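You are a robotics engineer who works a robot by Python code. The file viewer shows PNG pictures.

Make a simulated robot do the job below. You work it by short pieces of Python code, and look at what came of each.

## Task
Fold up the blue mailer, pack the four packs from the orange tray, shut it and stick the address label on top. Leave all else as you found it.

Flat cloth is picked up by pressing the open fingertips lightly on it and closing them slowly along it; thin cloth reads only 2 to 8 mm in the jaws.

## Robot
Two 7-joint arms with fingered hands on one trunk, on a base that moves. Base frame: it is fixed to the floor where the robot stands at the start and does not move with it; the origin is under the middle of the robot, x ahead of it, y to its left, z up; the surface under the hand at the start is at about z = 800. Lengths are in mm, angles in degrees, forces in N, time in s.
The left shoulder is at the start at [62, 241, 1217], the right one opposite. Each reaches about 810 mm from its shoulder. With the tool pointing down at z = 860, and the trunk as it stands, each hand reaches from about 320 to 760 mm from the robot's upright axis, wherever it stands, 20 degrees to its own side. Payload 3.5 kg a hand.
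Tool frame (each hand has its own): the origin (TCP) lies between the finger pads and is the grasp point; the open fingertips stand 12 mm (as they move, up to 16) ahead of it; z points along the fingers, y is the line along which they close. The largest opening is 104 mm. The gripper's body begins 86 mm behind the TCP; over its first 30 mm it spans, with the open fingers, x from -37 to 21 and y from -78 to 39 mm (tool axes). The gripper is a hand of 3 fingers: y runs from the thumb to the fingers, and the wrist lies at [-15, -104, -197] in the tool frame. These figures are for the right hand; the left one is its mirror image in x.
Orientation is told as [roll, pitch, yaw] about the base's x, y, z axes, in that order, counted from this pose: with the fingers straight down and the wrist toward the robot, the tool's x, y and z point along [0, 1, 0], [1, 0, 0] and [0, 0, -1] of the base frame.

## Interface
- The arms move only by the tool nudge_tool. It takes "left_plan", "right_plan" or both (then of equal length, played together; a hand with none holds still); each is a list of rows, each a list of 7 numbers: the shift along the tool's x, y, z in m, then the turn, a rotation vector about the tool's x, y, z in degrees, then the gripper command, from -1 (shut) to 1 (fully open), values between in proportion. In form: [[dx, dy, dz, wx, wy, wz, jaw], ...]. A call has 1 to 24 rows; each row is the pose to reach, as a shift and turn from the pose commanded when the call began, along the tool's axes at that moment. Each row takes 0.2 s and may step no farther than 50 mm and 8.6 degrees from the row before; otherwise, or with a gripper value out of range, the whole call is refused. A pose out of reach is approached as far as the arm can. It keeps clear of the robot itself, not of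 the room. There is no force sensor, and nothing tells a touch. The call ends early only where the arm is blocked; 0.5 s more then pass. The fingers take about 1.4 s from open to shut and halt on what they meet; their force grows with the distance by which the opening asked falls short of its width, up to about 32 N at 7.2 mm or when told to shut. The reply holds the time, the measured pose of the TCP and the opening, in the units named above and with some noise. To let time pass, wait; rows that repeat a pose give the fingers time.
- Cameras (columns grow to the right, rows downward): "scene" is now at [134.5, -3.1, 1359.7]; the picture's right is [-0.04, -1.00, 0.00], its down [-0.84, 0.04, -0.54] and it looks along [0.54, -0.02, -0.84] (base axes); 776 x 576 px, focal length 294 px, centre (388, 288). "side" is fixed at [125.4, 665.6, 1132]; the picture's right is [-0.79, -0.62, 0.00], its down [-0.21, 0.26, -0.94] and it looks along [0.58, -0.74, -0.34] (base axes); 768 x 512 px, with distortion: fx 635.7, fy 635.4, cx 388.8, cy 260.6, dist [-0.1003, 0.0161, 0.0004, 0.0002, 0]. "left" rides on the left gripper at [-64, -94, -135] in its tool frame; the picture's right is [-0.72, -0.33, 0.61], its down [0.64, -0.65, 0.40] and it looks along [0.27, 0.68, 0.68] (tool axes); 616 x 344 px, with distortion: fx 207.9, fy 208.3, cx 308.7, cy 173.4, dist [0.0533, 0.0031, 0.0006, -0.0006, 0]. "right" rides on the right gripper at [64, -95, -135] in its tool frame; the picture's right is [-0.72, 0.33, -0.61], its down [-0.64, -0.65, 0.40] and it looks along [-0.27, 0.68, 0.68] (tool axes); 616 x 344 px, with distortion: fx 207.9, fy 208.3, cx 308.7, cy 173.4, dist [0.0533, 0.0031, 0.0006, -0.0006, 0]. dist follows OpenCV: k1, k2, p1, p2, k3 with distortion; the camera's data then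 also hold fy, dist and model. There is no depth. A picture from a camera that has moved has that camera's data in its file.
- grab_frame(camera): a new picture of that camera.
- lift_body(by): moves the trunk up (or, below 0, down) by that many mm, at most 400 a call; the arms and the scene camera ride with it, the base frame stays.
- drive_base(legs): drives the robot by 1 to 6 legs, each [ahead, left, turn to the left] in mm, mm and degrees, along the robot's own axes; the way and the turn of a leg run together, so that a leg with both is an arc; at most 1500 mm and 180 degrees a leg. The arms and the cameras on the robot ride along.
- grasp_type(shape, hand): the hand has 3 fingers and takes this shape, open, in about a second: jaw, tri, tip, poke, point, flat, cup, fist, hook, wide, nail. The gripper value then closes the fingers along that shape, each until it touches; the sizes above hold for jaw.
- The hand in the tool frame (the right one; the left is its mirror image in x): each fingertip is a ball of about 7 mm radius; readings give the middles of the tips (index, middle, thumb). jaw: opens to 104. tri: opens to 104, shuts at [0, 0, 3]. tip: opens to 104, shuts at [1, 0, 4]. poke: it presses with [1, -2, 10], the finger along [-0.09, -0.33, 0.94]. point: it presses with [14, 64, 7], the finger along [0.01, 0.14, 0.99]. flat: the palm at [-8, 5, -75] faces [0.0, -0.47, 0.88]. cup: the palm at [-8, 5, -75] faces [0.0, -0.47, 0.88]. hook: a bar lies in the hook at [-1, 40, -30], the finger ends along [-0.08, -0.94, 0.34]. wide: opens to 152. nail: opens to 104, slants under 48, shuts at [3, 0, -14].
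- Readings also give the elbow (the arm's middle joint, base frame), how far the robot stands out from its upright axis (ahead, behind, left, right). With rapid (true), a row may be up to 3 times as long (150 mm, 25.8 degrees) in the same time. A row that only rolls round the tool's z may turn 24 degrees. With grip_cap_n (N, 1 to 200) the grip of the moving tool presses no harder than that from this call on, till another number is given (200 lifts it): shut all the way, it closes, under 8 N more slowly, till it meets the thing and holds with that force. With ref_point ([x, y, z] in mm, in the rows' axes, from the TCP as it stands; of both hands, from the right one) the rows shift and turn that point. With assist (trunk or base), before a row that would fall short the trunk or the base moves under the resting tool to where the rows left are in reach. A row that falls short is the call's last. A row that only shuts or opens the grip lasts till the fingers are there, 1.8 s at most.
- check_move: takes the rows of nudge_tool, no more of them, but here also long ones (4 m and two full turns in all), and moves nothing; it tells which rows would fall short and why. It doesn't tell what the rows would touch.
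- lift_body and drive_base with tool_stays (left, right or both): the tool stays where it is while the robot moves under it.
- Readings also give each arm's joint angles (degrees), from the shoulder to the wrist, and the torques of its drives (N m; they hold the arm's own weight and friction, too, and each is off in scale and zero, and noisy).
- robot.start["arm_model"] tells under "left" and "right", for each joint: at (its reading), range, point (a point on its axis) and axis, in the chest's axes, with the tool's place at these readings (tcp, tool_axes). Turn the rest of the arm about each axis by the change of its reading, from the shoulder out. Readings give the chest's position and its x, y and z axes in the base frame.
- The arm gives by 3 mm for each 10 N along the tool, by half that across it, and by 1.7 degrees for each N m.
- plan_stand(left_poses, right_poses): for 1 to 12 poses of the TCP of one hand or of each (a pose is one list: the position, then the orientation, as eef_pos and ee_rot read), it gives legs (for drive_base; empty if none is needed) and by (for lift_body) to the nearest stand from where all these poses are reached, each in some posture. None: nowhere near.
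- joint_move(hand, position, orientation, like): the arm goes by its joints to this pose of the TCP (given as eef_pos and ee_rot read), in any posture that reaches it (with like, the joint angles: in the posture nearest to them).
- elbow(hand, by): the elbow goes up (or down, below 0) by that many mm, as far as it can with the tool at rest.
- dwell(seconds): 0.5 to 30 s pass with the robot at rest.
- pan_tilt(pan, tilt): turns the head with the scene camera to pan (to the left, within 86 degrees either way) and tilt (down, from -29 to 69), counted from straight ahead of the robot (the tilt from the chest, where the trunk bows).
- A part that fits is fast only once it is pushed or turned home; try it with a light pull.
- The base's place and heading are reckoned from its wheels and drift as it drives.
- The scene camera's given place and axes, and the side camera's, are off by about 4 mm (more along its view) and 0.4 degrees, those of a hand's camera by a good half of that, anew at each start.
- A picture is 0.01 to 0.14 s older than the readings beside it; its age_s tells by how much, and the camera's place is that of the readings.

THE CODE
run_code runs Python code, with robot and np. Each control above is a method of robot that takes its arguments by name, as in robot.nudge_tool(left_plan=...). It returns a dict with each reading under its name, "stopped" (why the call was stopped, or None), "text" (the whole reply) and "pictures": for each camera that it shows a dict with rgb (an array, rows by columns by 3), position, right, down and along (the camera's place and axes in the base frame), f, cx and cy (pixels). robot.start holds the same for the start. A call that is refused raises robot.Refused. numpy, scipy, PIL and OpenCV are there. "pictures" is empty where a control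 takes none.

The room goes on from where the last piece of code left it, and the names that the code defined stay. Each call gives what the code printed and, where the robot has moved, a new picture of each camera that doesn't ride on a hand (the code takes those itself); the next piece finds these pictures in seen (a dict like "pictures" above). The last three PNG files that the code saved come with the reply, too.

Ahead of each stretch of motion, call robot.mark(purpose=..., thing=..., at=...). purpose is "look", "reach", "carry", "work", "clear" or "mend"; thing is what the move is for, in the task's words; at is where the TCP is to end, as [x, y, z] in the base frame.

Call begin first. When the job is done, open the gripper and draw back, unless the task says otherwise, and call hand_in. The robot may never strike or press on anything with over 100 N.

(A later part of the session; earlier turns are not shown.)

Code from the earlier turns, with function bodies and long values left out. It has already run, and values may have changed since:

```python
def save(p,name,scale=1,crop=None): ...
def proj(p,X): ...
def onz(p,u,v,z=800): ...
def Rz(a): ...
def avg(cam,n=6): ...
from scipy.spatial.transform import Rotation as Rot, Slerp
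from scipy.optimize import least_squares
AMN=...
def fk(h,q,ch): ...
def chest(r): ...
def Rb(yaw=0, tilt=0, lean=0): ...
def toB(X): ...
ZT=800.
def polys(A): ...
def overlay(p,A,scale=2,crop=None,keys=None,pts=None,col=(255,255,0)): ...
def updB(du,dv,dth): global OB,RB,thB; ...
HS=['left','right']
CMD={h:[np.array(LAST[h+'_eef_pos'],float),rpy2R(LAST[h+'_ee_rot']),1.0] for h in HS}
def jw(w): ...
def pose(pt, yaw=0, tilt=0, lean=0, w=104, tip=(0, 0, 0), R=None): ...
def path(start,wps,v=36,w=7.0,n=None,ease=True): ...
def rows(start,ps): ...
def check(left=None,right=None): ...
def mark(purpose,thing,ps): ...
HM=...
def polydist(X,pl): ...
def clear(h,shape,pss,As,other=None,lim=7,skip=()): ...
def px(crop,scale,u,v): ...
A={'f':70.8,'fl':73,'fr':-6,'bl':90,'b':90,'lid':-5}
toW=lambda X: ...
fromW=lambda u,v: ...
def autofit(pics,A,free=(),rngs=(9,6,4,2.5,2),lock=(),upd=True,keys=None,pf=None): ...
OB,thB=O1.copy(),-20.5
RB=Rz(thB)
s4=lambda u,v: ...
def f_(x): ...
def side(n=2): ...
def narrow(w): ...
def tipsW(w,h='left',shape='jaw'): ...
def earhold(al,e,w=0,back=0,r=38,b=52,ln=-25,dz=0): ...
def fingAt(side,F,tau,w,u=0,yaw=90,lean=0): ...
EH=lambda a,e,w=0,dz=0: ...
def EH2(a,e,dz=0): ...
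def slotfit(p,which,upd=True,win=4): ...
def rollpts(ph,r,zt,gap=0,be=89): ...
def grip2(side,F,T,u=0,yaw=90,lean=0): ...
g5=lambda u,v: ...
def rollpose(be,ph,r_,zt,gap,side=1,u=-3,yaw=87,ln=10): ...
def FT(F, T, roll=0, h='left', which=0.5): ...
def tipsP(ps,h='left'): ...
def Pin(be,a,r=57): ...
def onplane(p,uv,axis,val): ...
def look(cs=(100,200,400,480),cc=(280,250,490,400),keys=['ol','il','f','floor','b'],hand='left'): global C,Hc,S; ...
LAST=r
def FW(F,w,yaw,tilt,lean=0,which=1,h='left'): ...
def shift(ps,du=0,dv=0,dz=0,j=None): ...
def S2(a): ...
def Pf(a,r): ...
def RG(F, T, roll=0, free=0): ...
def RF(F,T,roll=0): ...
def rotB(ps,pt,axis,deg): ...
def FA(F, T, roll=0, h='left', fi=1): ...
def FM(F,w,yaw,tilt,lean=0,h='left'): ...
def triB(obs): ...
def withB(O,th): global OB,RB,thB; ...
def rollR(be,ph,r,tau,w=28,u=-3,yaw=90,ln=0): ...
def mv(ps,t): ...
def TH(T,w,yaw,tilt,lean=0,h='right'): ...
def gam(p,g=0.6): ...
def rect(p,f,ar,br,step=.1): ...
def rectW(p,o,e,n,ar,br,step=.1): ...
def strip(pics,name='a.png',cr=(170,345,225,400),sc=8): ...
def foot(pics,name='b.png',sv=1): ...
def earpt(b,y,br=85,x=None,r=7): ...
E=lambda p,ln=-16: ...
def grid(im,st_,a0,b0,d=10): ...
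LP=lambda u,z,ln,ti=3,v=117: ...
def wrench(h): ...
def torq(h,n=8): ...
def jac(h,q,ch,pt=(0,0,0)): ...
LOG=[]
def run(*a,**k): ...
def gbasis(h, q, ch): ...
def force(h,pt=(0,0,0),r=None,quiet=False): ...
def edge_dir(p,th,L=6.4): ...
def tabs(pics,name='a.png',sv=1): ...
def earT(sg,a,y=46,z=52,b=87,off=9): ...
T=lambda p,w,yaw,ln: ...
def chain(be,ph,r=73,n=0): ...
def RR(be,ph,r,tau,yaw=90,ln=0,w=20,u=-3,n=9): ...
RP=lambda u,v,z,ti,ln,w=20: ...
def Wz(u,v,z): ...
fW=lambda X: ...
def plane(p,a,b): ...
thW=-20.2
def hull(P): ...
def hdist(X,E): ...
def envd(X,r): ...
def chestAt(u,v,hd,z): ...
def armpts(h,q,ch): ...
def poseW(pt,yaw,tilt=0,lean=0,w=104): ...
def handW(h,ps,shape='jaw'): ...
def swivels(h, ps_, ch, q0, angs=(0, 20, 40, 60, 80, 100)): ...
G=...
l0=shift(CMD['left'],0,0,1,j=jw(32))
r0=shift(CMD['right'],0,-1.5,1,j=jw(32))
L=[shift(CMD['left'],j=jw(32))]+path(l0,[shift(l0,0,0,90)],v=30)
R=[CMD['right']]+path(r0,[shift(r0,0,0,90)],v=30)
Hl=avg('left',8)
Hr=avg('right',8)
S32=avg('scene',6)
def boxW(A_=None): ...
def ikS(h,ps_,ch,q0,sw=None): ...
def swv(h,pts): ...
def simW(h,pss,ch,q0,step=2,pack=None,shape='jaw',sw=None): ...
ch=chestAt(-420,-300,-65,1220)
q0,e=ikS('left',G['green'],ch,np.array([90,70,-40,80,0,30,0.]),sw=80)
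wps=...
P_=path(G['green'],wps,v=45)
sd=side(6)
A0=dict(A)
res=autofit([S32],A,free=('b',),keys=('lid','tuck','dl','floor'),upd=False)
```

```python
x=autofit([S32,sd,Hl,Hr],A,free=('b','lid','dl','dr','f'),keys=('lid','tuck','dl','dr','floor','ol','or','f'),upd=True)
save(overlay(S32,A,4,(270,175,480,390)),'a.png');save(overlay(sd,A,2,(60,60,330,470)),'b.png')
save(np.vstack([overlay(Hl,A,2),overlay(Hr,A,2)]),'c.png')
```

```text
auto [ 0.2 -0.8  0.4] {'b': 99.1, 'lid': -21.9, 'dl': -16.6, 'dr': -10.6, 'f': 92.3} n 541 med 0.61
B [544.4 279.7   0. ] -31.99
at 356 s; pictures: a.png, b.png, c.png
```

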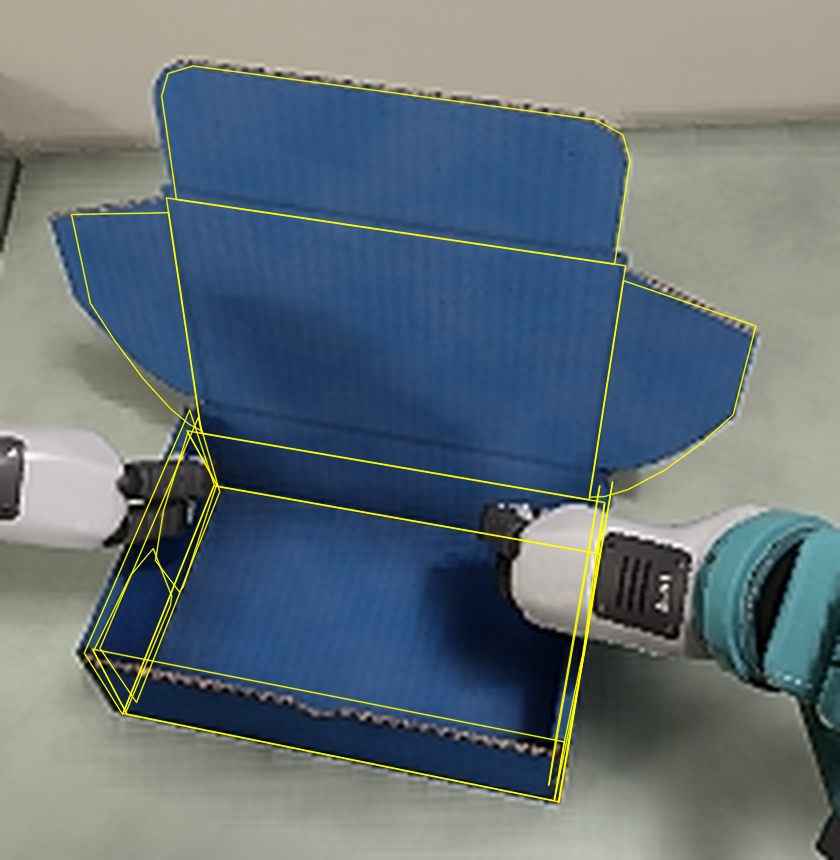

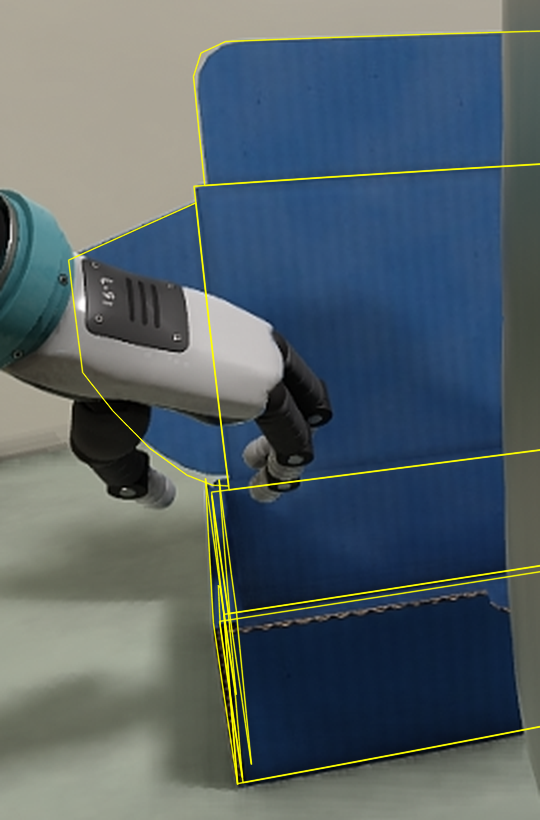

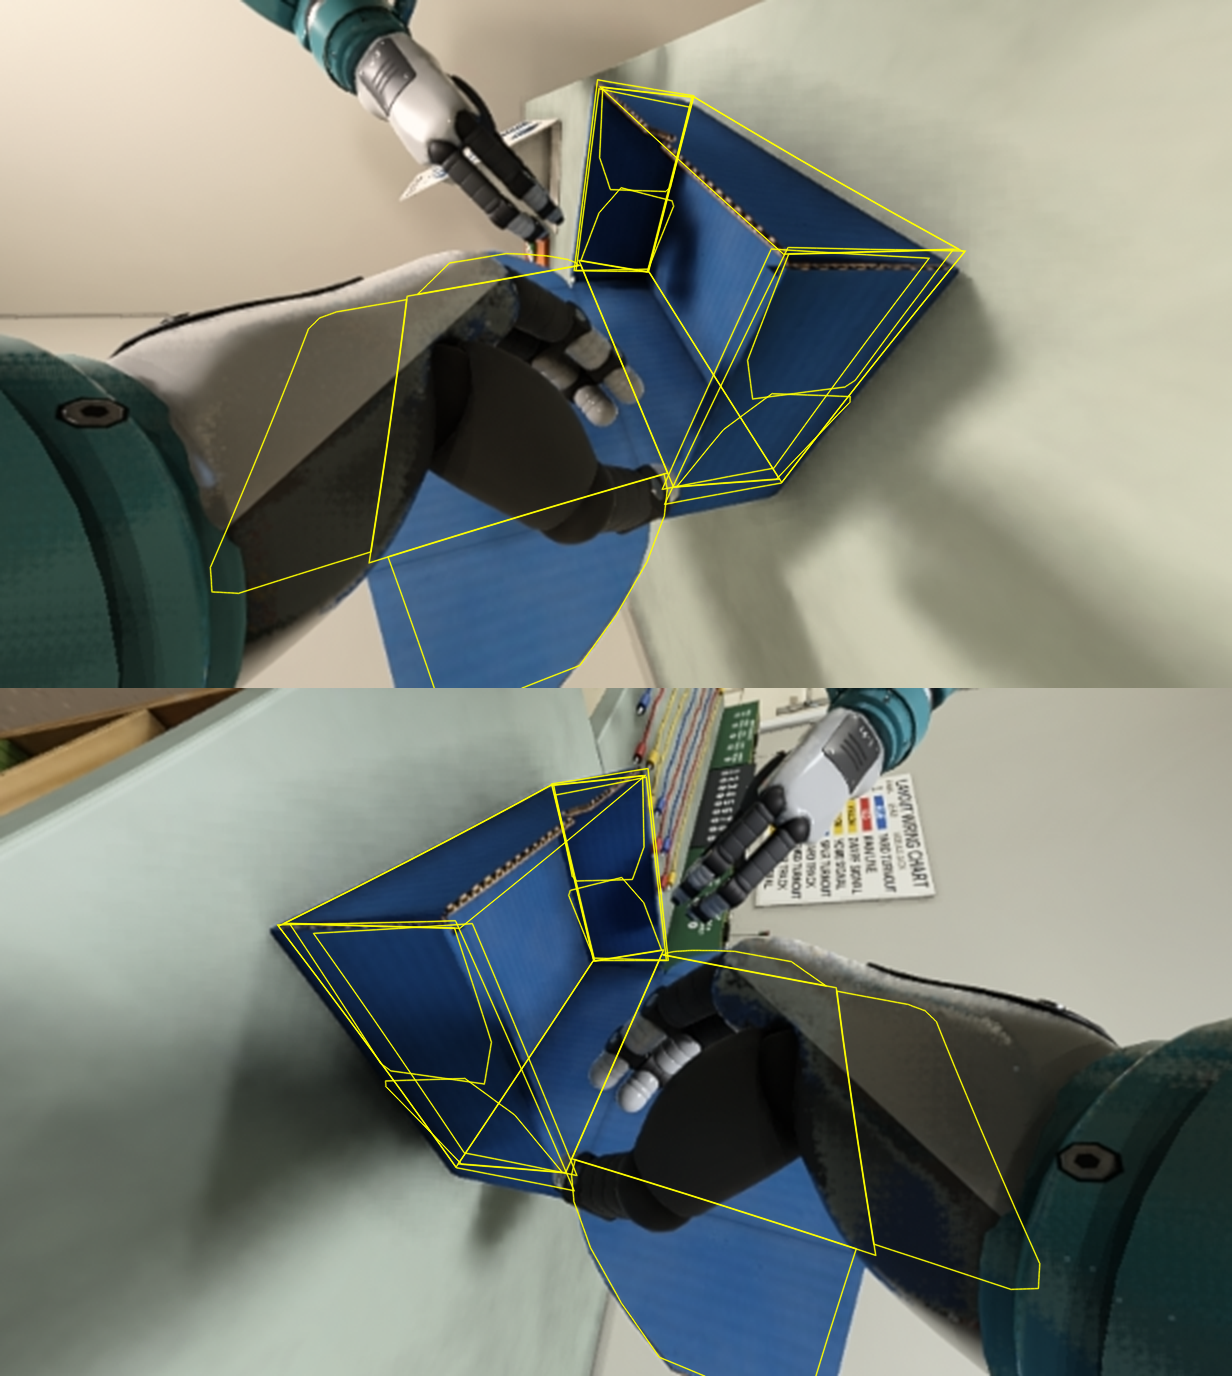

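```python
A.update(A0);OB=np.array([544.7,280.5,0]);thB=-32.41;RB=Rz(thB)
x=autofit([S32],A,free=('b',),keys=('lid','tuck','dl','floor'),upd=True)
autofit([S32,sd],A,free=('b','dl','dr'),keys=('lid','tuck','dl','dr','floor'),upd=False,rngs=(4,3,2))
save(overlay(S32,A,4,(270,175,480,390)),'a.png');save(overlay(sd,A,2,(60,60,330,470)),'b.png')
save(np.vstack([overlay(Hl,A,2),overlay(Hr,A,2)]),'c.png')
```

```text
auto [-0.5  1.8 -0.1] {'b': 83.2} n 118 med 0.16
B [545.2 282.3   0. ] -32.55
auto [-1.  -2.6  0.8] {'b': 83.0, 'dl': -0.9, 'dr': 7.0} n 180 med 0.36
at 356 s; pictures: a.png, b.png, c.png
```

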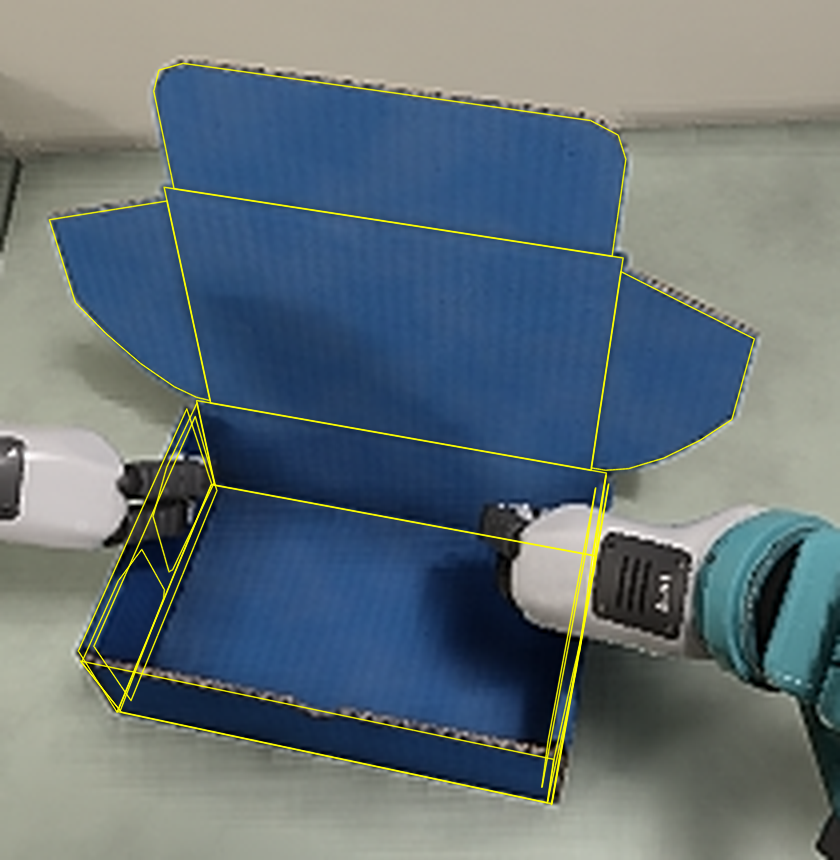

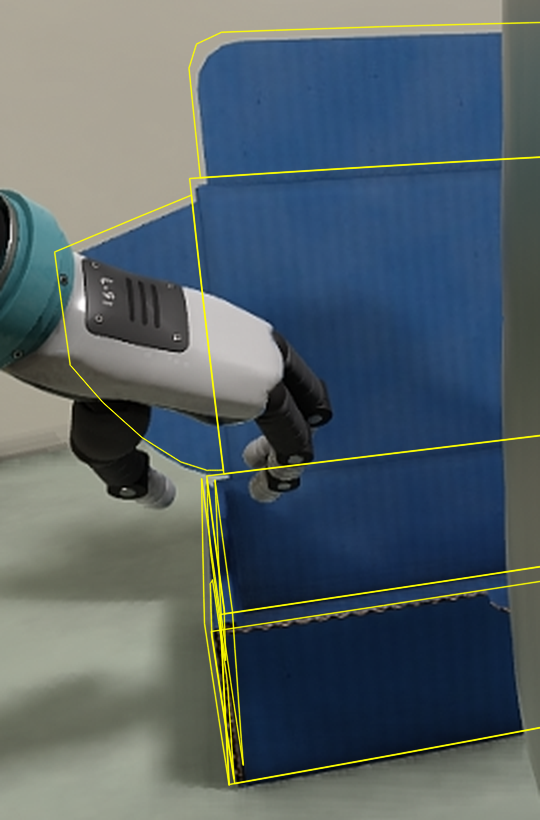

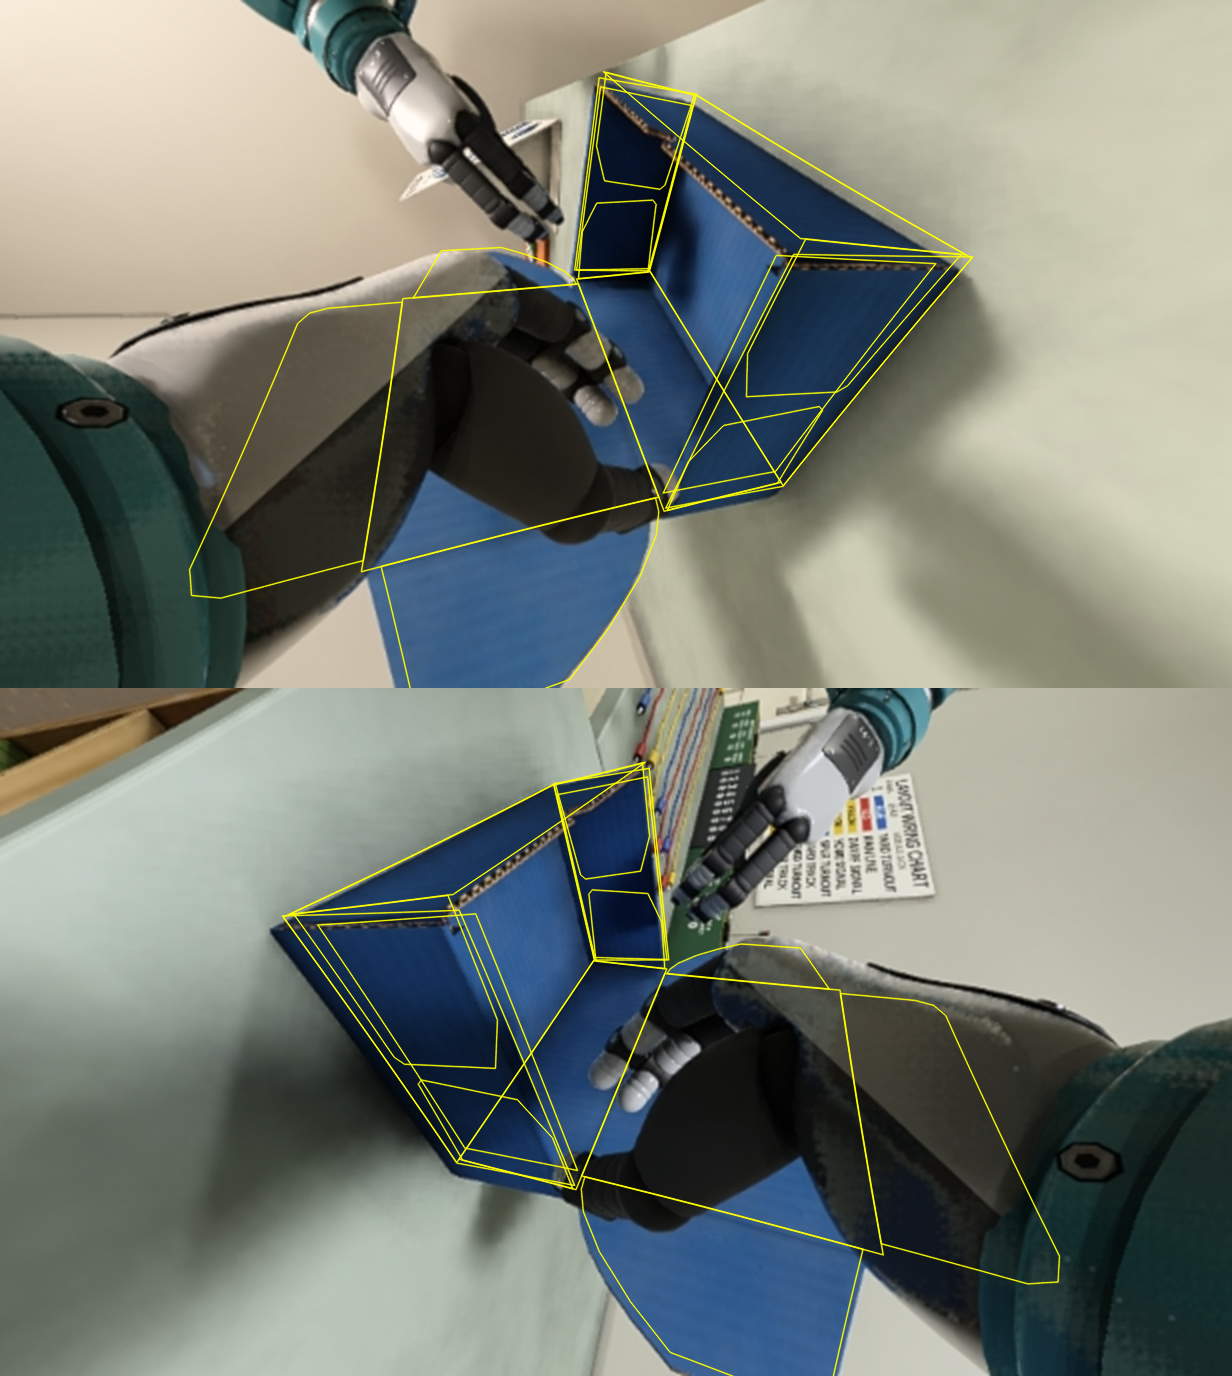

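```python
full=(0,0,616,344)
obs=[(Hl,(958,270),(-76.5,121.8,0)),(Hl,(776,496),(76.5,121.8,0)),(Hl,(693,98),(-76.5,-121.8,0)),(Hl,(786,266),(-76.5,121.8,79)),
     (Hr,(272,242),(-76.5,-121.8,0)),(Hr,(452,485),(76.5,-121.8,0)),(Hr,(553,98),(-76.5,121.8,0)),(Hr,(447,235),(-76.5,-121.8,79))]
for p,uv,X in obs[:3]+obs[4:7]: print(X,toB(onz(p,*px(full,2,*uv),ZT)).round(1))
def f(x):
    R=RB@Rz(x[2]);O=OB+RB@[x[0],x[1],x[3]];return np.concatenate([proj(p,O+R@(np.array(X)+[0,0,ZT]))[0]-px(full,2,*uv) for p,uv,X in obs])
s=least_squares(f,np.zeros(4));print(s.x.round(1),s.fun.round(1),ZT)
```

```text
(-76.5, 121.8, 0) [-70.1 118.5 800. ]
(76.5, 121.8, 0) [ 88.6 119.9 800. ]
(-76.5, -121.8, 0) [ -72.7 -127.1  800. ]
(-76.5, -121.8, 0) [ -73.6 -125.5  800. ]
(76.5, -121.8, 0) [  79.5 -125.2  800. ]
(-76.5, 121.8, 0) [-75.  121.2 800. ]
[ 4.  -3.8 -0.6 -0.9] [ 2.4 -1.1  1.8 -5.1  1.4 -0.3 -1.2  0.6 -0.2 -0.6 -1.3  0.6 -0.5  3.3
  3.7  1.1] 800.0
at 356 s; pictures: none, as the robot has not moved
```

```python
updB(3,-2.5,-.3);A['b']=84.2
def toNow(ps_,ch):
    c0,R0_=chest(LAST);T=R0_@ch[1].T;return [c0+T@(ps_[0]-ch[0]),T@ps_[1],ps_[2]]
def poseBx(bx,pt,yaw,tilt,lean,w):
    R=Rz(bx[2]);X=np.array([bx[0],bx[1],ZT])+R@np.array(pt,float);return poseW(X,yaw+bx[2],tilt,lean,w)
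def trip(bx):
    return [poseW([200,-480,900],-10,0,-25,55),poseW([190,-300,915],0,0,-25,55),poseBx(bx,(0,-200,108),45,0,-25,55),poseBx(bx,(0,-40,108),85,0,-25,55),poseBx(bx,(10,45,105),90,0,-25,55),poseBx(bx,(10,45,15),90,0,-25,55)]
for st,bx in [((-420,-230,-55,1230),(-63,224,-12.6)),((-420,-230,-55,1230),(20,150,15)),((-420,-230,-55,1230),(90,110,20))]:
    ch=chestAt(*st);T_=trip(bx);pl_=[poseW([150,-330,950],-30,0,-10,55),G['green']]+T_+T_[::-1][1:]+[G['red']]
    r=robot.check_move(left_plan=rows(CMD['left'],[toNow(p_,ch) for p_ in pl_]))
    print(st,bx);print(r['text']);print([k for k in r])
```

```text
B [546.4 278.6   0. ] -32.85
(-420, -230, -55, 1230) (-63, 224, -12.6)
left hand would fall short: row 5, 6, 7, 8, 9, 10, 11, 12 (row 5: joint 1, 4, 7 at its end (1 is at the shoulder); short by 134.0 mm and 100.0 degrees; another posture of the arm reaches the last pose; with assist the robot looks for a place from which the rows are in reach)
left fingertips at the last pose, as now bent (base frame): [[895.0, 480.0, 859.0], [890.0, 495.0, 851.0], [849.0, 470.0, 856.0]]
['stopped', 'text', 'left hand would fall short', 'left fingertips at the last pose, as now bent (base frame)', 'pictures']
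(-420, -230, -55, 1230) (20, 150, 15)
left hand would fall short: row 5, 6, 11, 12 (row 5: joint 4 at its end (1 is at the shoulder); short by 29.0 mm and 30.0 degrees; another posture of the arm reaches the last pose; with assist the robot looks for a place from which the rows are in reach)
left fingertips at the last pose, as now bent (base frame): [[895.0, 480.0, 859.0], [890.0, 495.0, 851.0], [849.0, 470.0, 856.0]]
['stopped', 'text', 'left hand would fall short', 'left fingertips at the last pose, as now bent (base frame)', 'pictures']
(-420, -230, -55, 1230) (90, 110, 20)
every row is in reach
left fingertips at the last pose, as now bent (base frame): [[895.0, 480.0, 859.0], [890.0, 495.0, 851.0], [849.0, 470.0, 856.0]]
['stopped', 'text', 'every row is in reach', 'left fingertips at the last pose, as now bent (base frame)', 'pictures']
at 356 s; pictures: scene, side
```

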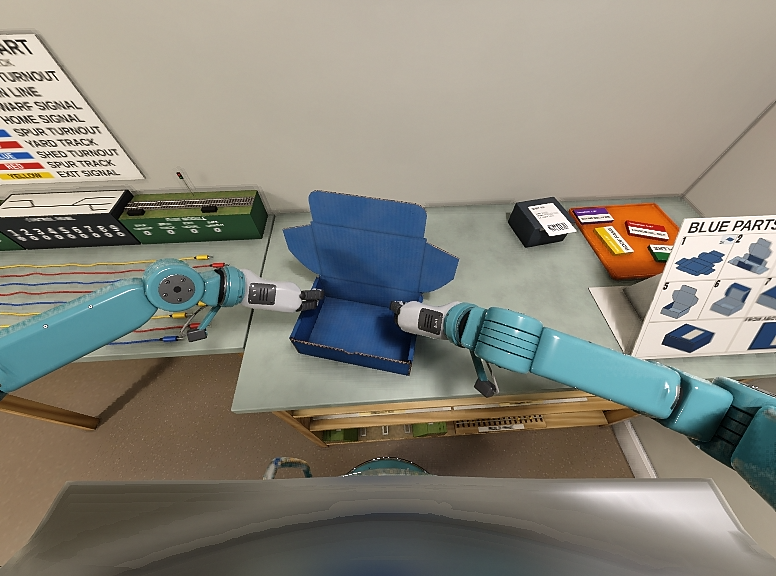

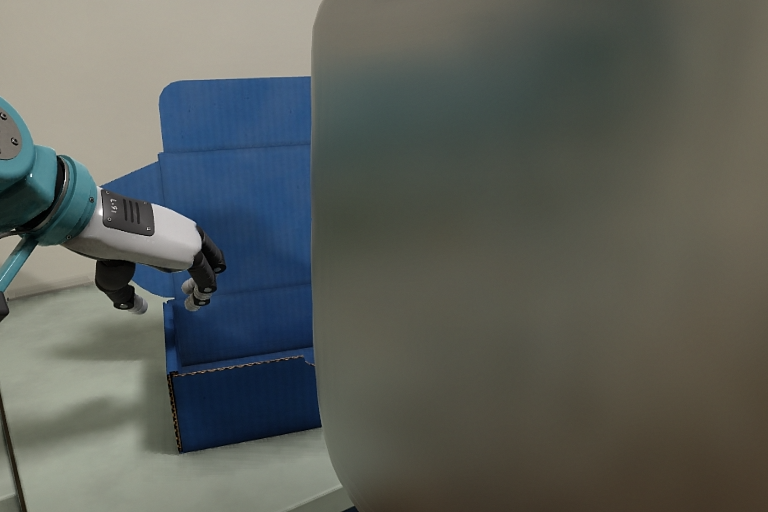

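```python
def boxWat(bx,A_=None): return {k:pl@Rz(bx[2]).T+[bx[0],bx[1],0] for k,pl in polys(A_ or A).items() if k in('f','b','lid','dl','dr','tuck','ol','or','il','ir')}
def packpts(lean,off=0,tilt=0):
    R=Rb(0,tilt,lean);P=np.array([[a,b-off,c] for a in(-27,27) for b in np.linspace(-49,49,5) for c in(-9,9)]);return P@R
def trip(bx,vs=45,ln=-25):
    return [poseW([205,-470,895],-10,0,ln,55),poseW([195,-290,912],-5,0,ln,55),poseBx(bx,(5,-215,104),5,0,ln,55),poseBx(bx,(-5,-110,104),40,0,ln,55),poseBx(bx,(8,vs,100),90,0,ln,55),poseBx(bx,(12,vs,15),90,0,ln,55)]
_boxW=boxW
for st,bx in [((-420,-280,-55,1220),(55,210,14))]:
    ch=chestAt(*st);boxW=lambda A_=None:boxWat(bx)
    for vs in (45,-45):
        T_=trip(bx,vs);pl_=[poseW([150,-330,950],-30,0,-10,55),G['green']]+T_+T_[::-1][1:]+[G['red']]
        print(robot.check_move(left_plan=rows(CMD['left'],[toNow(p_,ch) for p_ in pl_]))['text'].split('\n')[0])
        q0,e=ikS('left',G['green'],ch,np.array([15,61,-31,101,19,-48,97.]),sw=60)
        simW('left',path(G['green'],T_,v=45),ch,q0,step=2,pack=packpts(-25),sw=60)
boxW=_boxW
```

```text
left hand would fall short: row 6, 7, 8, 9, 10, 11 (row 6: joint 6, 7 at its end (1 is at the shoulder); short by 49.0 mm and 149.0 degrees; another posture of the arm reaches the last pose; with assist the robot looks for a place from which the rows are in reach)
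0 [ 173 -570  829] [ 31  44 -35  93  22 -55  80] e 0 sw 60 d 443 arm board 16 hand board 46
2 [ 199 -505  882] [ 20  51 -18 105  26 -63  79] e 0 sw 60 d 397 arm board 23 hand board 43
4 [ 208 -431  902] [  1  53   4 115  29 -66  75] e 0 sw 60 d 362 arm board 42 hand disp 42
6 [ 204 -344  910] [-21  47  28 122  35 -65  66] e 0 sw 60 d 331 arm board 83 hand disp 16
8 [ 188 -260  912] [-35  36  46 128  41 -63  56] e 0 sw 60 d 308 arm disp 129 hand disp 17
10 [ 164 -170  909] [-42  21  59 130  48 -61  45] e 0 sw 60 d 298 arm disp 144 hand disp 20
12 [139 -82 906] [-45   9  71 127  57 -60  32] e 0 sw 60 d 311 arm box 143 hand box 80
14 [117 -11 904] [-46   3  79 122  64 -61  23] e 0 sw 60 d 331 arm box 147 hand box 25
16 [100  35 904] [-46  -2  83 122  60 -60  29] e 0 sw 60 d 334 arm box 151 hand box 17
18 [ 88  70 904] [-45  -5  85 123  51 -60  41] e 0 sw 60 d 329 arm box 155 hand box 10
20 [ 76 105 904] [-45  -7  86 123  42 -61  54] e 0 sw 60 d 327 arm box 158 hand box 16
22 [ 64 152 904] [-46  -6  87 120  35 -63  65] e 0 sw 60 d 340 arm box 157 hand box 16
24 [ 55 204 903] [-46  -3  89 114  29 -66  76] e 0 sw 60 d 364 arm box 152 hand box 28
26 [ 51 244 902] [-47   2  89 109  22 -71  88] e 0 sw 60 d 386 arm box 146 hand box 27
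28 [ 53 256 891] [-46   5  86 105  16 -76  98] e 0 sw 60 d 398 arm box 133 hand box 18
30 [ 56 257 815] [-41   5  79  95   9 -65 101] e 0 sw 60 d 434 arm box 58 hand box 3
left hand would fall short: row 6, 7, 8, 9, 10, 11 (row 6: joint 6, 7 at its end (1 is at the shoulder); short by 49.0 mm and 149.0 degrees; another posture of the arm reaches the last pose; with assist the robot looks for a place from which the rows are in reach)
0 [ 173 -570  829] [ 31  44 -35  93  22 -55  80] e 0 sw 60 d 443 arm board 16 hand board 46
2 [ 199 -505  882] [ 20  51 -18 105  26 -63  79] e 0 sw 60 d 397 arm board 23 hand board 43
4 [ 208 -431  902] [  1  53   4 115  29 -66  75] e 0 sw 60 d 362 arm board 42 hand disp 42
6 [ 204 -344  910] [-21  47  28 122  35 -65  66] e 0 sw 60 d 331 arm board 83 hand disp 16
8 [ 188 -260  912] [-35  36  46 128  41 -63  56] e 0 sw 60 d 308 arm disp 129 hand disp 17
10 [ 164 -170  909] [-42  21  59 130  48 -61  45] e 0 sw 60 d 298 arm disp 144 hand disp 20
12 [139 -82 906] [-45   9  71 127  57 -60  32] e 0 sw 60 d 311 arm box 143 hand box 80
14 [117 -11 904] [-46   3  79 122  64 -61  23] e 0 sw 60 d 331 arm box 147 hand box 25
16 [100  37 904] [-46  -2  84 121  60 -60  29] e 0 sw 60 d 335 arm box 151 hand box 16
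18 [ 86  76 904] [-46  -5  86 122  52 -59  40] e 0 sw 60 d 333 arm box 155 hand box 10
20 [ 76 104 904] [-45  -7  86 123  42 -61  54] e 0 sw 60 d 326 arm box 158 hand box 16
22 [ 71 127 904] [-45  -6  84 124  31 -65  70] e 0 sw 60 d 323 arm box 156 hand box 15
24 [ 70 149 903] [-45  -3  82 124  22 -72  85] e 0 sw 60 d 325 arm box 151 hand box 16
26 [ 71 164 902] [-45   2  80 122  15 -82  99] e 0 sw 60 d 331 arm box 146 hand box 26
28 [ 75 169 891] [-45   6  76 120  10 -89 110] e 0 sw 60 d 342 arm box 132 hand box 25
30 [ 78 169 815] [-40   4  68 109   2 -78 113] e 0 sw 60 d 384 arm box 60 hand box 13
at 356 s; pictures: scene, side
```

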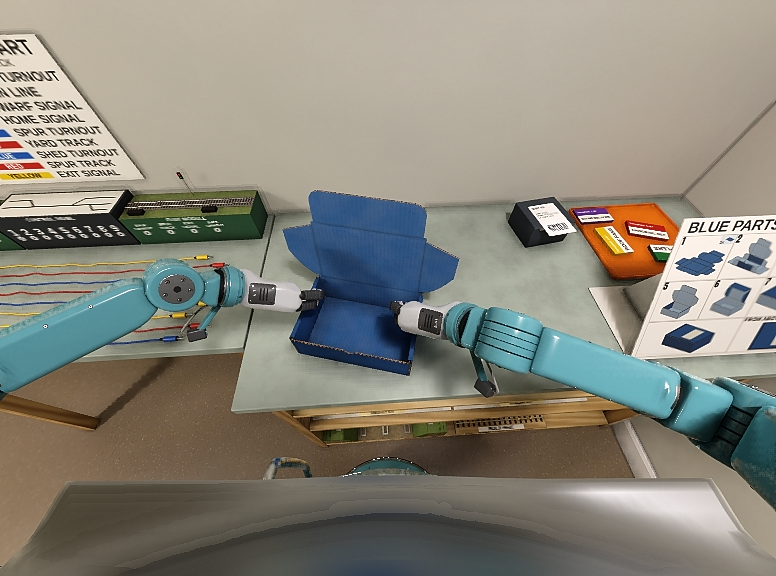

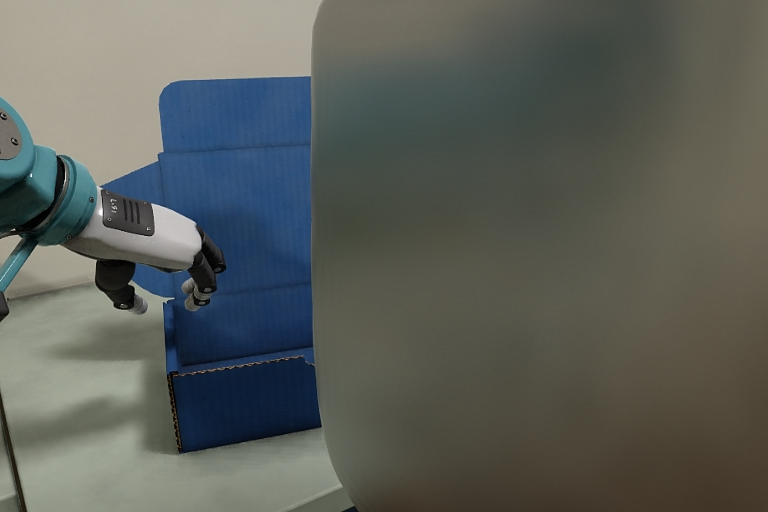

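```python
def dik(h,pss,ch,q0,Wt=np.ones(7),sub=4,k=0.,qn=None):
    q=np.array(q0,float);out=[];m=AMN[h]
    P0,R0_,_=fk(h,q,ch);prev=[P0,R0_]
    for ps_ in pss:
        for t in np.arange(1,sub+1)/sub:
            p=prev[0]*(1-t)+ps_[0]*t;R=Rot.from_rotvec(t*Rot.from_matrix(ps_[1]@prev[1].T).as_rotvec()).as_matrix()@prev[1]
            for it in range(2):
                P_,R_,_=fk(h,q,ch);J=np.zeros((6,7))
                for j in range(7):
                    d=np.zeros(7);d[j]=.01;P2,R2,_=fk(h,q+d,ch);J[:,j]=np.r_[P2-P_,Rot.from_matrix(R2@R_.T).as_rotvec()*300]/.01
                e=np.r_[p-P_,Rot.from_matrix(R@R_.T).as_rotvec()*300];Jp=(J/Wt).T@np.linalg.inv((J/Wt)@J.T+1e-3*np.eye(6));dq=Jp@e
                if k and it==0: dq+=(np.eye(7)-Jp@J)@(k*(qn-q))
                q=np.clip(q+dq,m['rg'][:,0]+2,m['rg'][:,1]-2)
        prev=ps_;out.append(q.copy())
    return out
for i in range(1,len(LOG)):
    a,b=LOG[i-1][0],LOG[i][0]
    for h in HS:
        qa,qb=np.array(a[h+'_joint angles']),np.array(b[h+'_joint angles'])
        if np.abs(qa-qb).max()<7: continue
        ch=chest(b);Pb,Rb_,pts=fk(h,qb,ch);qp=dik(h,[[Pb,Rb_]],ch,qa,sub=10)[-1]
        print(i,h,qa.round(),qb.round(),'pred-real',(qp-qb).round(1),'sw',round(swv(h,fk(h,qa,ch)[2])),round(swv(h,pts)),round(swv(h,fk(h,qp,ch)[2])))
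for h in HS:
    q=np.array(robot.start[h+'_joint angles']);print(q,swv(h,fk(h,q,chest(robot.start))[2]))
```

```text
6 left [ 33.  50. -61.  99.  78. -28. -92.] [  32.   50.  -59.   95.   94.  -29. -104.] pred-real [-0.4 -0.2  0.6  0.  -0.3 -0.3  0. ] sw 78 78 77
7 right [ 38.  36. -65. 111.  32. -49. -20.] [ 44.  22. -68. 100.  58. -60. -10.] pred-real [-2.3 -0.9  2.9  0.  -1.1 -2.1 -1.5] sw 60 54 51
8 right [ 44.  22. -68. 100.  58. -60. -10.] [ -12.   44.  -15.   99.  140.  -39. -112.] pred-real [ 1.   2.6 -3.2  0.   5.1  1.8 -3.6] sw 54 71 75
9 right [ -12.   44.  -15.   99.  140.  -39. -112.] [ 23.  41. -46.  98. 120. -37. -86.] pred-real [-0.1 -0.1  0.2  0.  -0.2 -0.1  0.1] sw 71 61 61
10 right [ 23.  41. -46.  98. 120. -37. -86.] [ 45.  40. -70. 106.  68. -40. -28.] pred-real [ 0.9  0.2 -1.1  0.   0.2  0.7  0.4] sw 61 69 70
11 right [ 45.  40. -70. 106.  68. -40. -28.] [ 28.  37. -69. 113.   5. -41. -10.] pred-real [-2.2 -0.7  2.7  0.   1.1 -0.2 -3.1] sw 69 57 55
17 left [  32.   50.  -58.   95.   93.  -29. -103.] [ 37.  58. -56. 110.  85. -34. -85.] pred-real [ 0.7  0.2 -0.9 -0.   0.2  0.5  0.1] sw 78 79 79
17 right [ 27.  36. -68. 111.   2. -40. -10.] [ 34.  39. -66. 126.  11. -54. -12.] pred-real [ 0.4  0.2 -0.5 -0.  -0.1  0.1  0.5] sw 55 57 57
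[  17.    20.4  -13.   142.8   12.6 -111.1   25.7] 22.97233826079204
[  49.9   24.6  -33.7  110.9   24.4 -101.1   39.1] 39.377173330651665
at 356 s; pictures: none, as the robot has not moved
```

```python
def rep(h,pss,qs,ch,BX,pack=None,step=3,shape='jaw'):
    for i,(ps_,q) in enumerate(zip(pss,qs)):
        if i%step and i!=len(pss)-1: continue
        Xa,ra=armpts(h,q,ch);Xa=toW(Xa);Xh,rh,nm=handW(h,ps_,shape);P_,_,pts=fk(h,q,ch)
        if pack is not None: Xh=np.r_[Xh,toW(pack@ps_[1].T+ps_[0])];rh=np.r_[rh,np.zeros(len(pack))]
        da=envd(Xa,ra);dh=envd(Xh,rh)
        da['box']=min((polydist(Xa,p)-ra).min() for p in BX.values());dh['box']=min((polydist(Xh,p)-rh).min() for p in BX.values())
        ka=min(da,key=da.get);kh=min(dh,key=dh.get)
        print(i,toW(ps_[0]).round().astype(int),q.round().astype(int),'e',round(np.linalg.norm(P_-ps_[0])),'sw',round(swv(h,pts)),'arm',ka,round(da[ka]),'hand',kh,round(dh[kh]))
st,bx=(-420,-260,-55,1220),(55,210,14)
ch=chestAt(*st)
for sw0 in (45,60,75):
    q0,e=ikS('left',G['green'],ch,np.array([15,61,-31,101,19,-48,97.]),sw=sw0);print('sw0',sw0)
    P_=path(G['green'],trip(bx,45),v=45);P_=P_+P_[::-1][1:]+[G['green']]
    rep('left',P_,dik('left',P_,ch,q0,sub=2),ch,boxWat(bx),step=5)
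```

```text
sw0 45
0 [ 173 -570  829] [ 29  35 -25  89  18 -58  70] e 0 sw 46 arm board 11 hand board 46
5 [ 207 -388  907] [ -8  60   7 118  31 -62  82] e 0 sw 70 arm board 59 hand disp 44
10 [ 164 -170  909] [-56  32  54 132  42 -50  65] e 0 sw 78 arm disp 150 hand disp 33
15 [108  14 904] [-64   5  68 125  60 -42  42] e 4 sw 83 arm box 147 hand box 18
20 [ 76 105 904] [-56  -6  76 127  38 -55  68] e 0 sw 72 arm box 158 hand box 17
25 [ 52 227 902] [-49  -2  85 115  24 -69  87] e 0 sw 64 arm box 149 hand box 47
30 [ 56 257 815] [-38   3  79  99   7 -68 101] e 0 sw 57 arm box 58 hand box 3
35 [ 52 227 902] [-49  -2  85 115  24 -69  87] e 0 sw 64 arm box 149 hand box 47
40 [ 76 105 904] [-55  -6  76 127  38 -55  67] e 0 sw 72 arm box 158 hand box 17
45 [108  14 904] [-64   5  68 125  60 -42  42] e 2 sw 83 arm box 147 hand box 18
50 [ 164 -170  909] [-48  27  55 131  43 -57  56] e 0 sw 67 arm disp 146 hand disp 33
55 [ 207 -388  907] [ -5  51  11 118  30 -67  73] e 0 sw 59 arm board 59 hand disp 44
60 [ 173 -570  829] [ 28  32 -21  89  17 -59  66] e 0 sw 42 arm board 8 hand board 46
61 [ 165 -585  813] [ 29  29 -23  85  16 -56  65] e 0 sw 41 arm board 4 hand board 49
sw0 60
0 [ 173 -570  829] [ 36  43 -41  89  22 -54  82] e 0 sw 62 arm board 17 hand board 46
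5 [ 207 -388  907] [  6  86 -24 118  29 -48 112] e 0 sw 101 arm board 59 hand disp 44
10 [ 164 -170  909] [ 34 121 -91 131 -24 -33 170] e 3 sw 150 arm disp 150 hand disp 33
15 [108  14 904] [  70  145 -129  125  -37  -17  170] e 19 sw 143 arm box 142 hand box 18
20 [ 76 105 904] [  68  145 -135  127  -16  -34  170] e 49 sw 150 arm box 140 hand box 17
25 [ 52 227 902] [  70  145 -134  116   12  -40  170] e 51 sw 149 arm box 131 hand box 47
30 [ 56 257 815] [  91  145 -142   99   22  -51  170] e 3 sw 137 arm box 58 hand box 3
35 [ 52 227 902] [  70  145 -134  116   12  -40  170] e 53 sw 149 arm box 131 hand box 47
40 [ 76 105 904] [  68  145 -135  128  -16  -34  170] e 50 sw 150 arm box 140 hand box 17
45 [108  14 904] [  70  145 -129  125  -37  -17  170] e 20 sw 143 arm box 142 hand box 18
50 [ 164 -170  909] [  49  121 -100  131  -15  -31  160] e 0 sw 142 arm disp 150 hand disp 33
55 [ 207 -388  907] [ 36  88 -56 118  28 -47 115] e 0 sw 104 arm board 59 hand disp 44
60 [ 173 -570  829] [ 47  49 -59  89  24 -50  94] e 0 sw 76 arm board 18 hand board 46
61 [ 165 -585  813] [ 47  46 -60  85  23 -48  94] e 0 sw 74 arm board 16 hand board 49
sw0 75
0 [ 173 -570  829] [ 47  50 -60  89  24 -50  95] e 0 sw 76 arm board 18 hand board 46
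5 [ 207 -388  907] [ 35  88 -55 118  28 -47 115] e 0 sw 104 arm board 59 hand disp 44
10 [ 164 -170  909] [ 44 121 -97 131 -18 -32 165] e 0 sw 144 arm disp 150 hand disp 33
15 [108  14 904] [  70  145 -129  125  -37  -17  170] e 19 sw 143 arm box 142 hand box 18
20 [ 76 105 904] [  68  145 -135  127  -16  -34  170] e 49 sw 150 arm box 140 hand box 17
25 [ 52 227 902] [  70  145 -134  116   12  -40  170] e 51 sw 149 arm box 131 hand box 47
30 [ 56 257 815] [  91  145 -142   99   22  -51  170] e 3 sw 137 arm box 58 hand box 3
35 [ 52 227 902] [  70  145 -134  116   12  -40  170] e 53 sw 149 arm box 131 hand box 47
40 [ 76 105 904] [  68  145 -135  128  -16  -34  170] e 50 sw 150 arm box 140 hand box 17
45 [108  14 904] [  70  145 -129  125  -37  -17  170] e 20 sw 143 arm box 142 hand box 18
50 [ 164 -170  909] [  49  121 -100  131  -15  -31  160] e 0 sw 142 arm disp 150 hand disp 33
55 [ 207 -388  907] [ 36  88 -56 118  28 -47 115] e 0 sw 104 arm board 59 hand disp 44
60 [ 173 -570  829] [ 47  49 -59  89  24 -50  94] e 0 sw 76 arm board 18 hand board 46
61 [ 165 -585  813] [ 47  46 -60  85  23 -48  94] e 0 sw 74 arm board 16 hand board 49
at 356 s; pictures: none, as the robot has not moved
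```

```python
bx0=(*toW(OB)[:2],thB-thW);bx=(55,210,14);print(bx0)
def Bmove(ps_,b0,b1,dz=0):
    R=Rz(b1[2]-b0[2]);return [fW([b1[0],b1[1],dz])+R@(ps_[0]-fW([b0[0],b0[1],0])),R@ps_[1],ps_[2]]
l1=[pose((6,117,48),R=RB.T@CMD['left'][1])[0],CMD['left'][1],jw(30)];r1=[pose((8,-117,48),R=RB.T@CMD['right'][1])[0],CMD['right'][1],jw(30)]
L1=path(CMD['left'],[l1],v=30);R1=path(CMD['right'],[r1],v=30,n=len(L1))
l2=shift(l1,j=-1);r2=shift(r1,j=-1)
L1+=[l2];R1+=[r2]
ts=[.04,.14,.28,.43,.57,.72,.86,.96,1,1];zs=[4,6,6,6,6,6,6,5,2,0]
mid=lambda t:tuple(np.array(bx0)*(1-t)+np.array(bx)*t)
L2=[Bmove(l2,bx0,mid(t),z) for t,z in zip(ts,zs)];R2=[Bmove(r2,bx0,mid(t),z) for t,z in zip(ts,zs)]
ch0=chest(LAST)
for h,P_ in (('left',L1+L2),('right',R1+R2)):
    qs=dik(h,P_,ch0,LAST[h+'_joint angles'],sub=2);rep(h,P_,qs,ch0,boxWat(bx),step=5)
check(L1+L2,R1+R2)
mark('reach','blue mailer side walls',L1);run(L1,R1,grip_cap_n=10)
```

```text
(np.float64(-63.38039042657169), np.float64(225.61536973236565), np.float64(-12.646636179037447))
0 [-31 340 900] [ 37  57 -57 109  86 -33 -86] e 0 sw 78 arm box 185 hand box 10
5 [-29 338 852] [ 34  53 -58 101  87 -29 -93] e 0 sw 78 arm box 166 hand box -9
10 [ 14 331 854] [ 29  44 -51 101  48 -31 -53] e 0 sw 65 arm box 137 hand box -8
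14 [ 33 325 848] [ 27  37 -46  99  35 -35 -43] e 0 sw 56 arm box 117 hand box -5
0 [-80 107 900] [ 32  39 -66 125   9 -53 -12] e 0 sw 57 arm board 233 hand box 55
5 [-74 109 852] [ 30  38 -68 116   6 -44 -12] e 0 sw 57 arm box 201 hand box 47
10 [ 43  99 854] [  76   34 -110   86   74   -5  -52] e 1 sw 104 arm box 127 hand box -8
14 [ 91  98 848] [  91   15 -145   65   53   26   -7] e 9 sw 140 arm box 118 hand box -4
left 15 ['every row is in reach']
right 15 ['every row is in reach']
["left joints allow a turn about the tool's z of: [210.0, -90.0]", "right joints allow a turn about the tool's z of: [60.0, -230.0]"]
t 359.2
left tcp [  4.4 117.3  46.3] err [-1.6  0.3 -1.7] rot [ 0.1  0.  -0.2] w 5.0 tips [[3.0, 109.3, 40.6], [15.8, 108.6, 50.7], [6.6, 128.1, 43.6]] q [34.0, 53.0, -59.0, 100.0, 90.0, -29.0, -97.0]
right tcp [   9.9 -115.7   46.7] err [ 1.9  1.3 -1.3] rot [ 0.1  0.3 -0.1] w 7.2 tips [[7.4, -107.7, 40.5], [20.5, -107.3, 50.9], [11.1, -128.3, 44.2]] q [28.0, 36.0, -67.0, 116.0, 4.0, -44.0, -11.0]
at 359 s; pictures: scene, side
```

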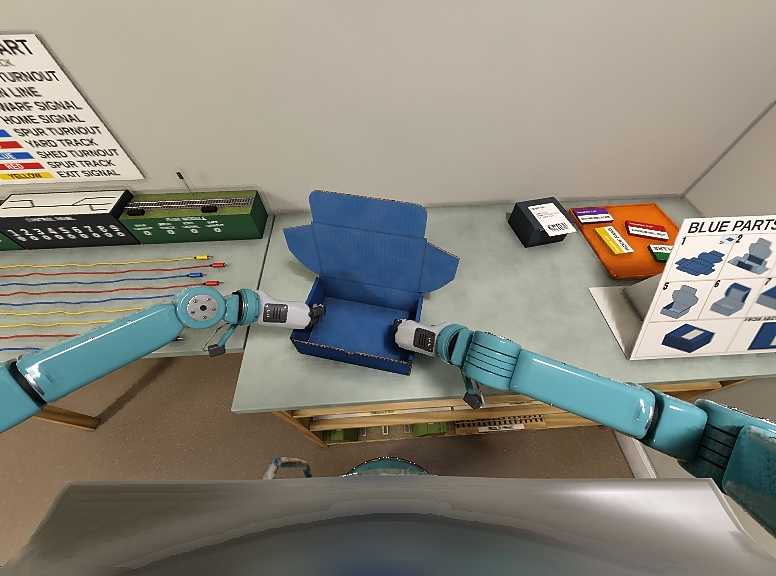

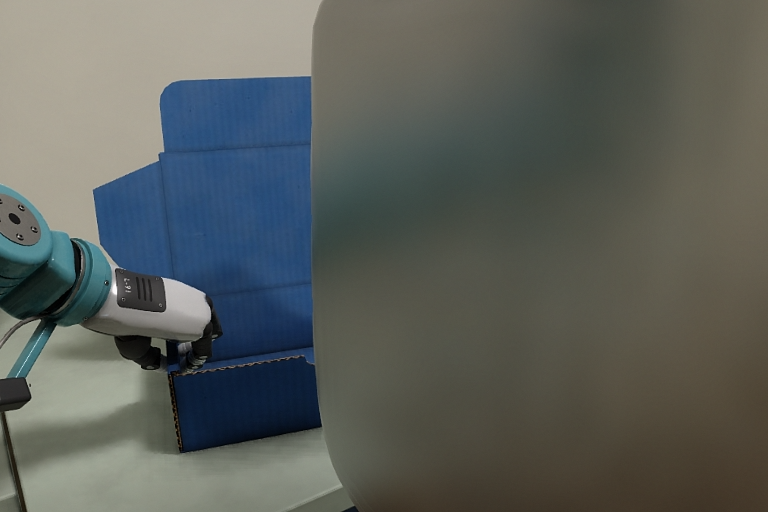

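```python
qr=np.array(LAST['right_joint angles']);ch0=chest(LAST)
def variant(fr,tt=None):
    out=[]
    for t,z in zip(ts,zs):
        a=Bmove(r2,bx0,mid(t),z);a[1]=Rz((bx[2]-bx0[2])*t*fr)@r2[1];out.append(a)
    return out
for sw0,fr in [(None,1),(45,1),(35,1),(None,.5),(None,.7)]:
    q0=qr if sw0 is None else ikS('right',r2,ch0,qr,sw=sw0)[0]
    qs=dik('right',variant(fr),ch0,q0,sub=3)
    print(sw0,fr,'elbow z',round(fk('right',q0,ch0)[2][3][2]),[ (round(swv('right',fk('right',q,ch0)[2])),round(q[5])) for q in qs[::2]],qs[-1].round())
```

```text
None 1 elbow z 1028 [(57, -44), (68, -34), (84, -19), (135, 17), (140, 26)] [  91.   15. -145.   64.   52.   26.   -6.]
45 1 elbow z 1007 [(47, -45), (58, -37), (72, -26), (78, -26), (73, -34)] [  57.   26.  -73.   64.  106.  -34. -112.]
35 1 elbow z 989 [(37, -47), (49, -41), (60, -34), (63, -36), (60, -41)] [  50.   24.  -59.   64.   94.  -41. -110.]
None 0.5 elbow z 1028 [(56, -44), (64, -37), (73, -28), (87, -16), (103, -6)] [  74.   28. -108.   74.   92.   -6.  -66.]
None 0.7 elbow z 1028 [(57, -44), (65, -36), (77, -25), (103, -6), (82, -22)] [ 61.  29. -84.  71.  99. -22. -93.]
at 359 s; pictures: none, as the robot has not moved
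```

```python
mark('carry','blue mailer',L2)
r=robot.elbow(hand='right',by=-35);LAST=r;print(r['stopped'],r['right_joint angles'],r['right_elbow'])
check(L2,R2);run(L2,R2)
OB=fW([bx[0],bx[1],0]);thB=thW+bx[2];RB=Rz(thB)
force('left');force('right')
S33=avg('scene',5);autofit([S33],A,free=('b',),keys=('lid','tuck','dl','floor'),upd=False);save(overlay(S33,A,4,(290,150,500,350)),'a.png')
```

```text
None [15.4, 30.5, -51.8, 115.9, 9.8, -46.0, -29.4] [110.3, -19.6, 999.5]
left 10 ['every row is in reach']
right 10 ['every row is in reach']
["left joints allow a turn about the tool's z of: [220.0, -50.0]", "right joints allow a turn about the tool's z of: [290.0, -200.0]"]
t 362.5
left tcp [ 71.5 119.   46.3] err [-0.3  1.  -1.7] rot [-0.1  0.2  0.1] w 5.2 tips [[73.8, 109.3, 40.0], [85.5, 115.2, 50.3], [68.5, 129.6, 43.6]] q [27.0, 37.0, -46.0, 98.0, 35.0, -35.0, -43.0]
right tcp [179.2 -88.7  46.5] err [ 0.7  1.6 -1.5] rot [0.2 0.4 0.2] w 6.7 tips [[173.3, -82.6, 40.4], [184.8, -76.4, 50.8], [185.7, -98.4, 44.1]] q [53.0, 24.0, -65.0, 63.0, 100.0, -39.0, -111.0]
left F on hand [ 6. -8. -6.] res [-1.4 -0.6  1.3  0.3 -0.4  0.1  0. ]
right F on hand [ 1.  5. -1.] res [ 0.2 -0.  -0.3 -0.  -0.  -0.   0. ]
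auto [-2.1  3.6  0.1] {'b': 82.9} n 122 med 0.13
at 363 s; pictures: scene, side, a.png
```

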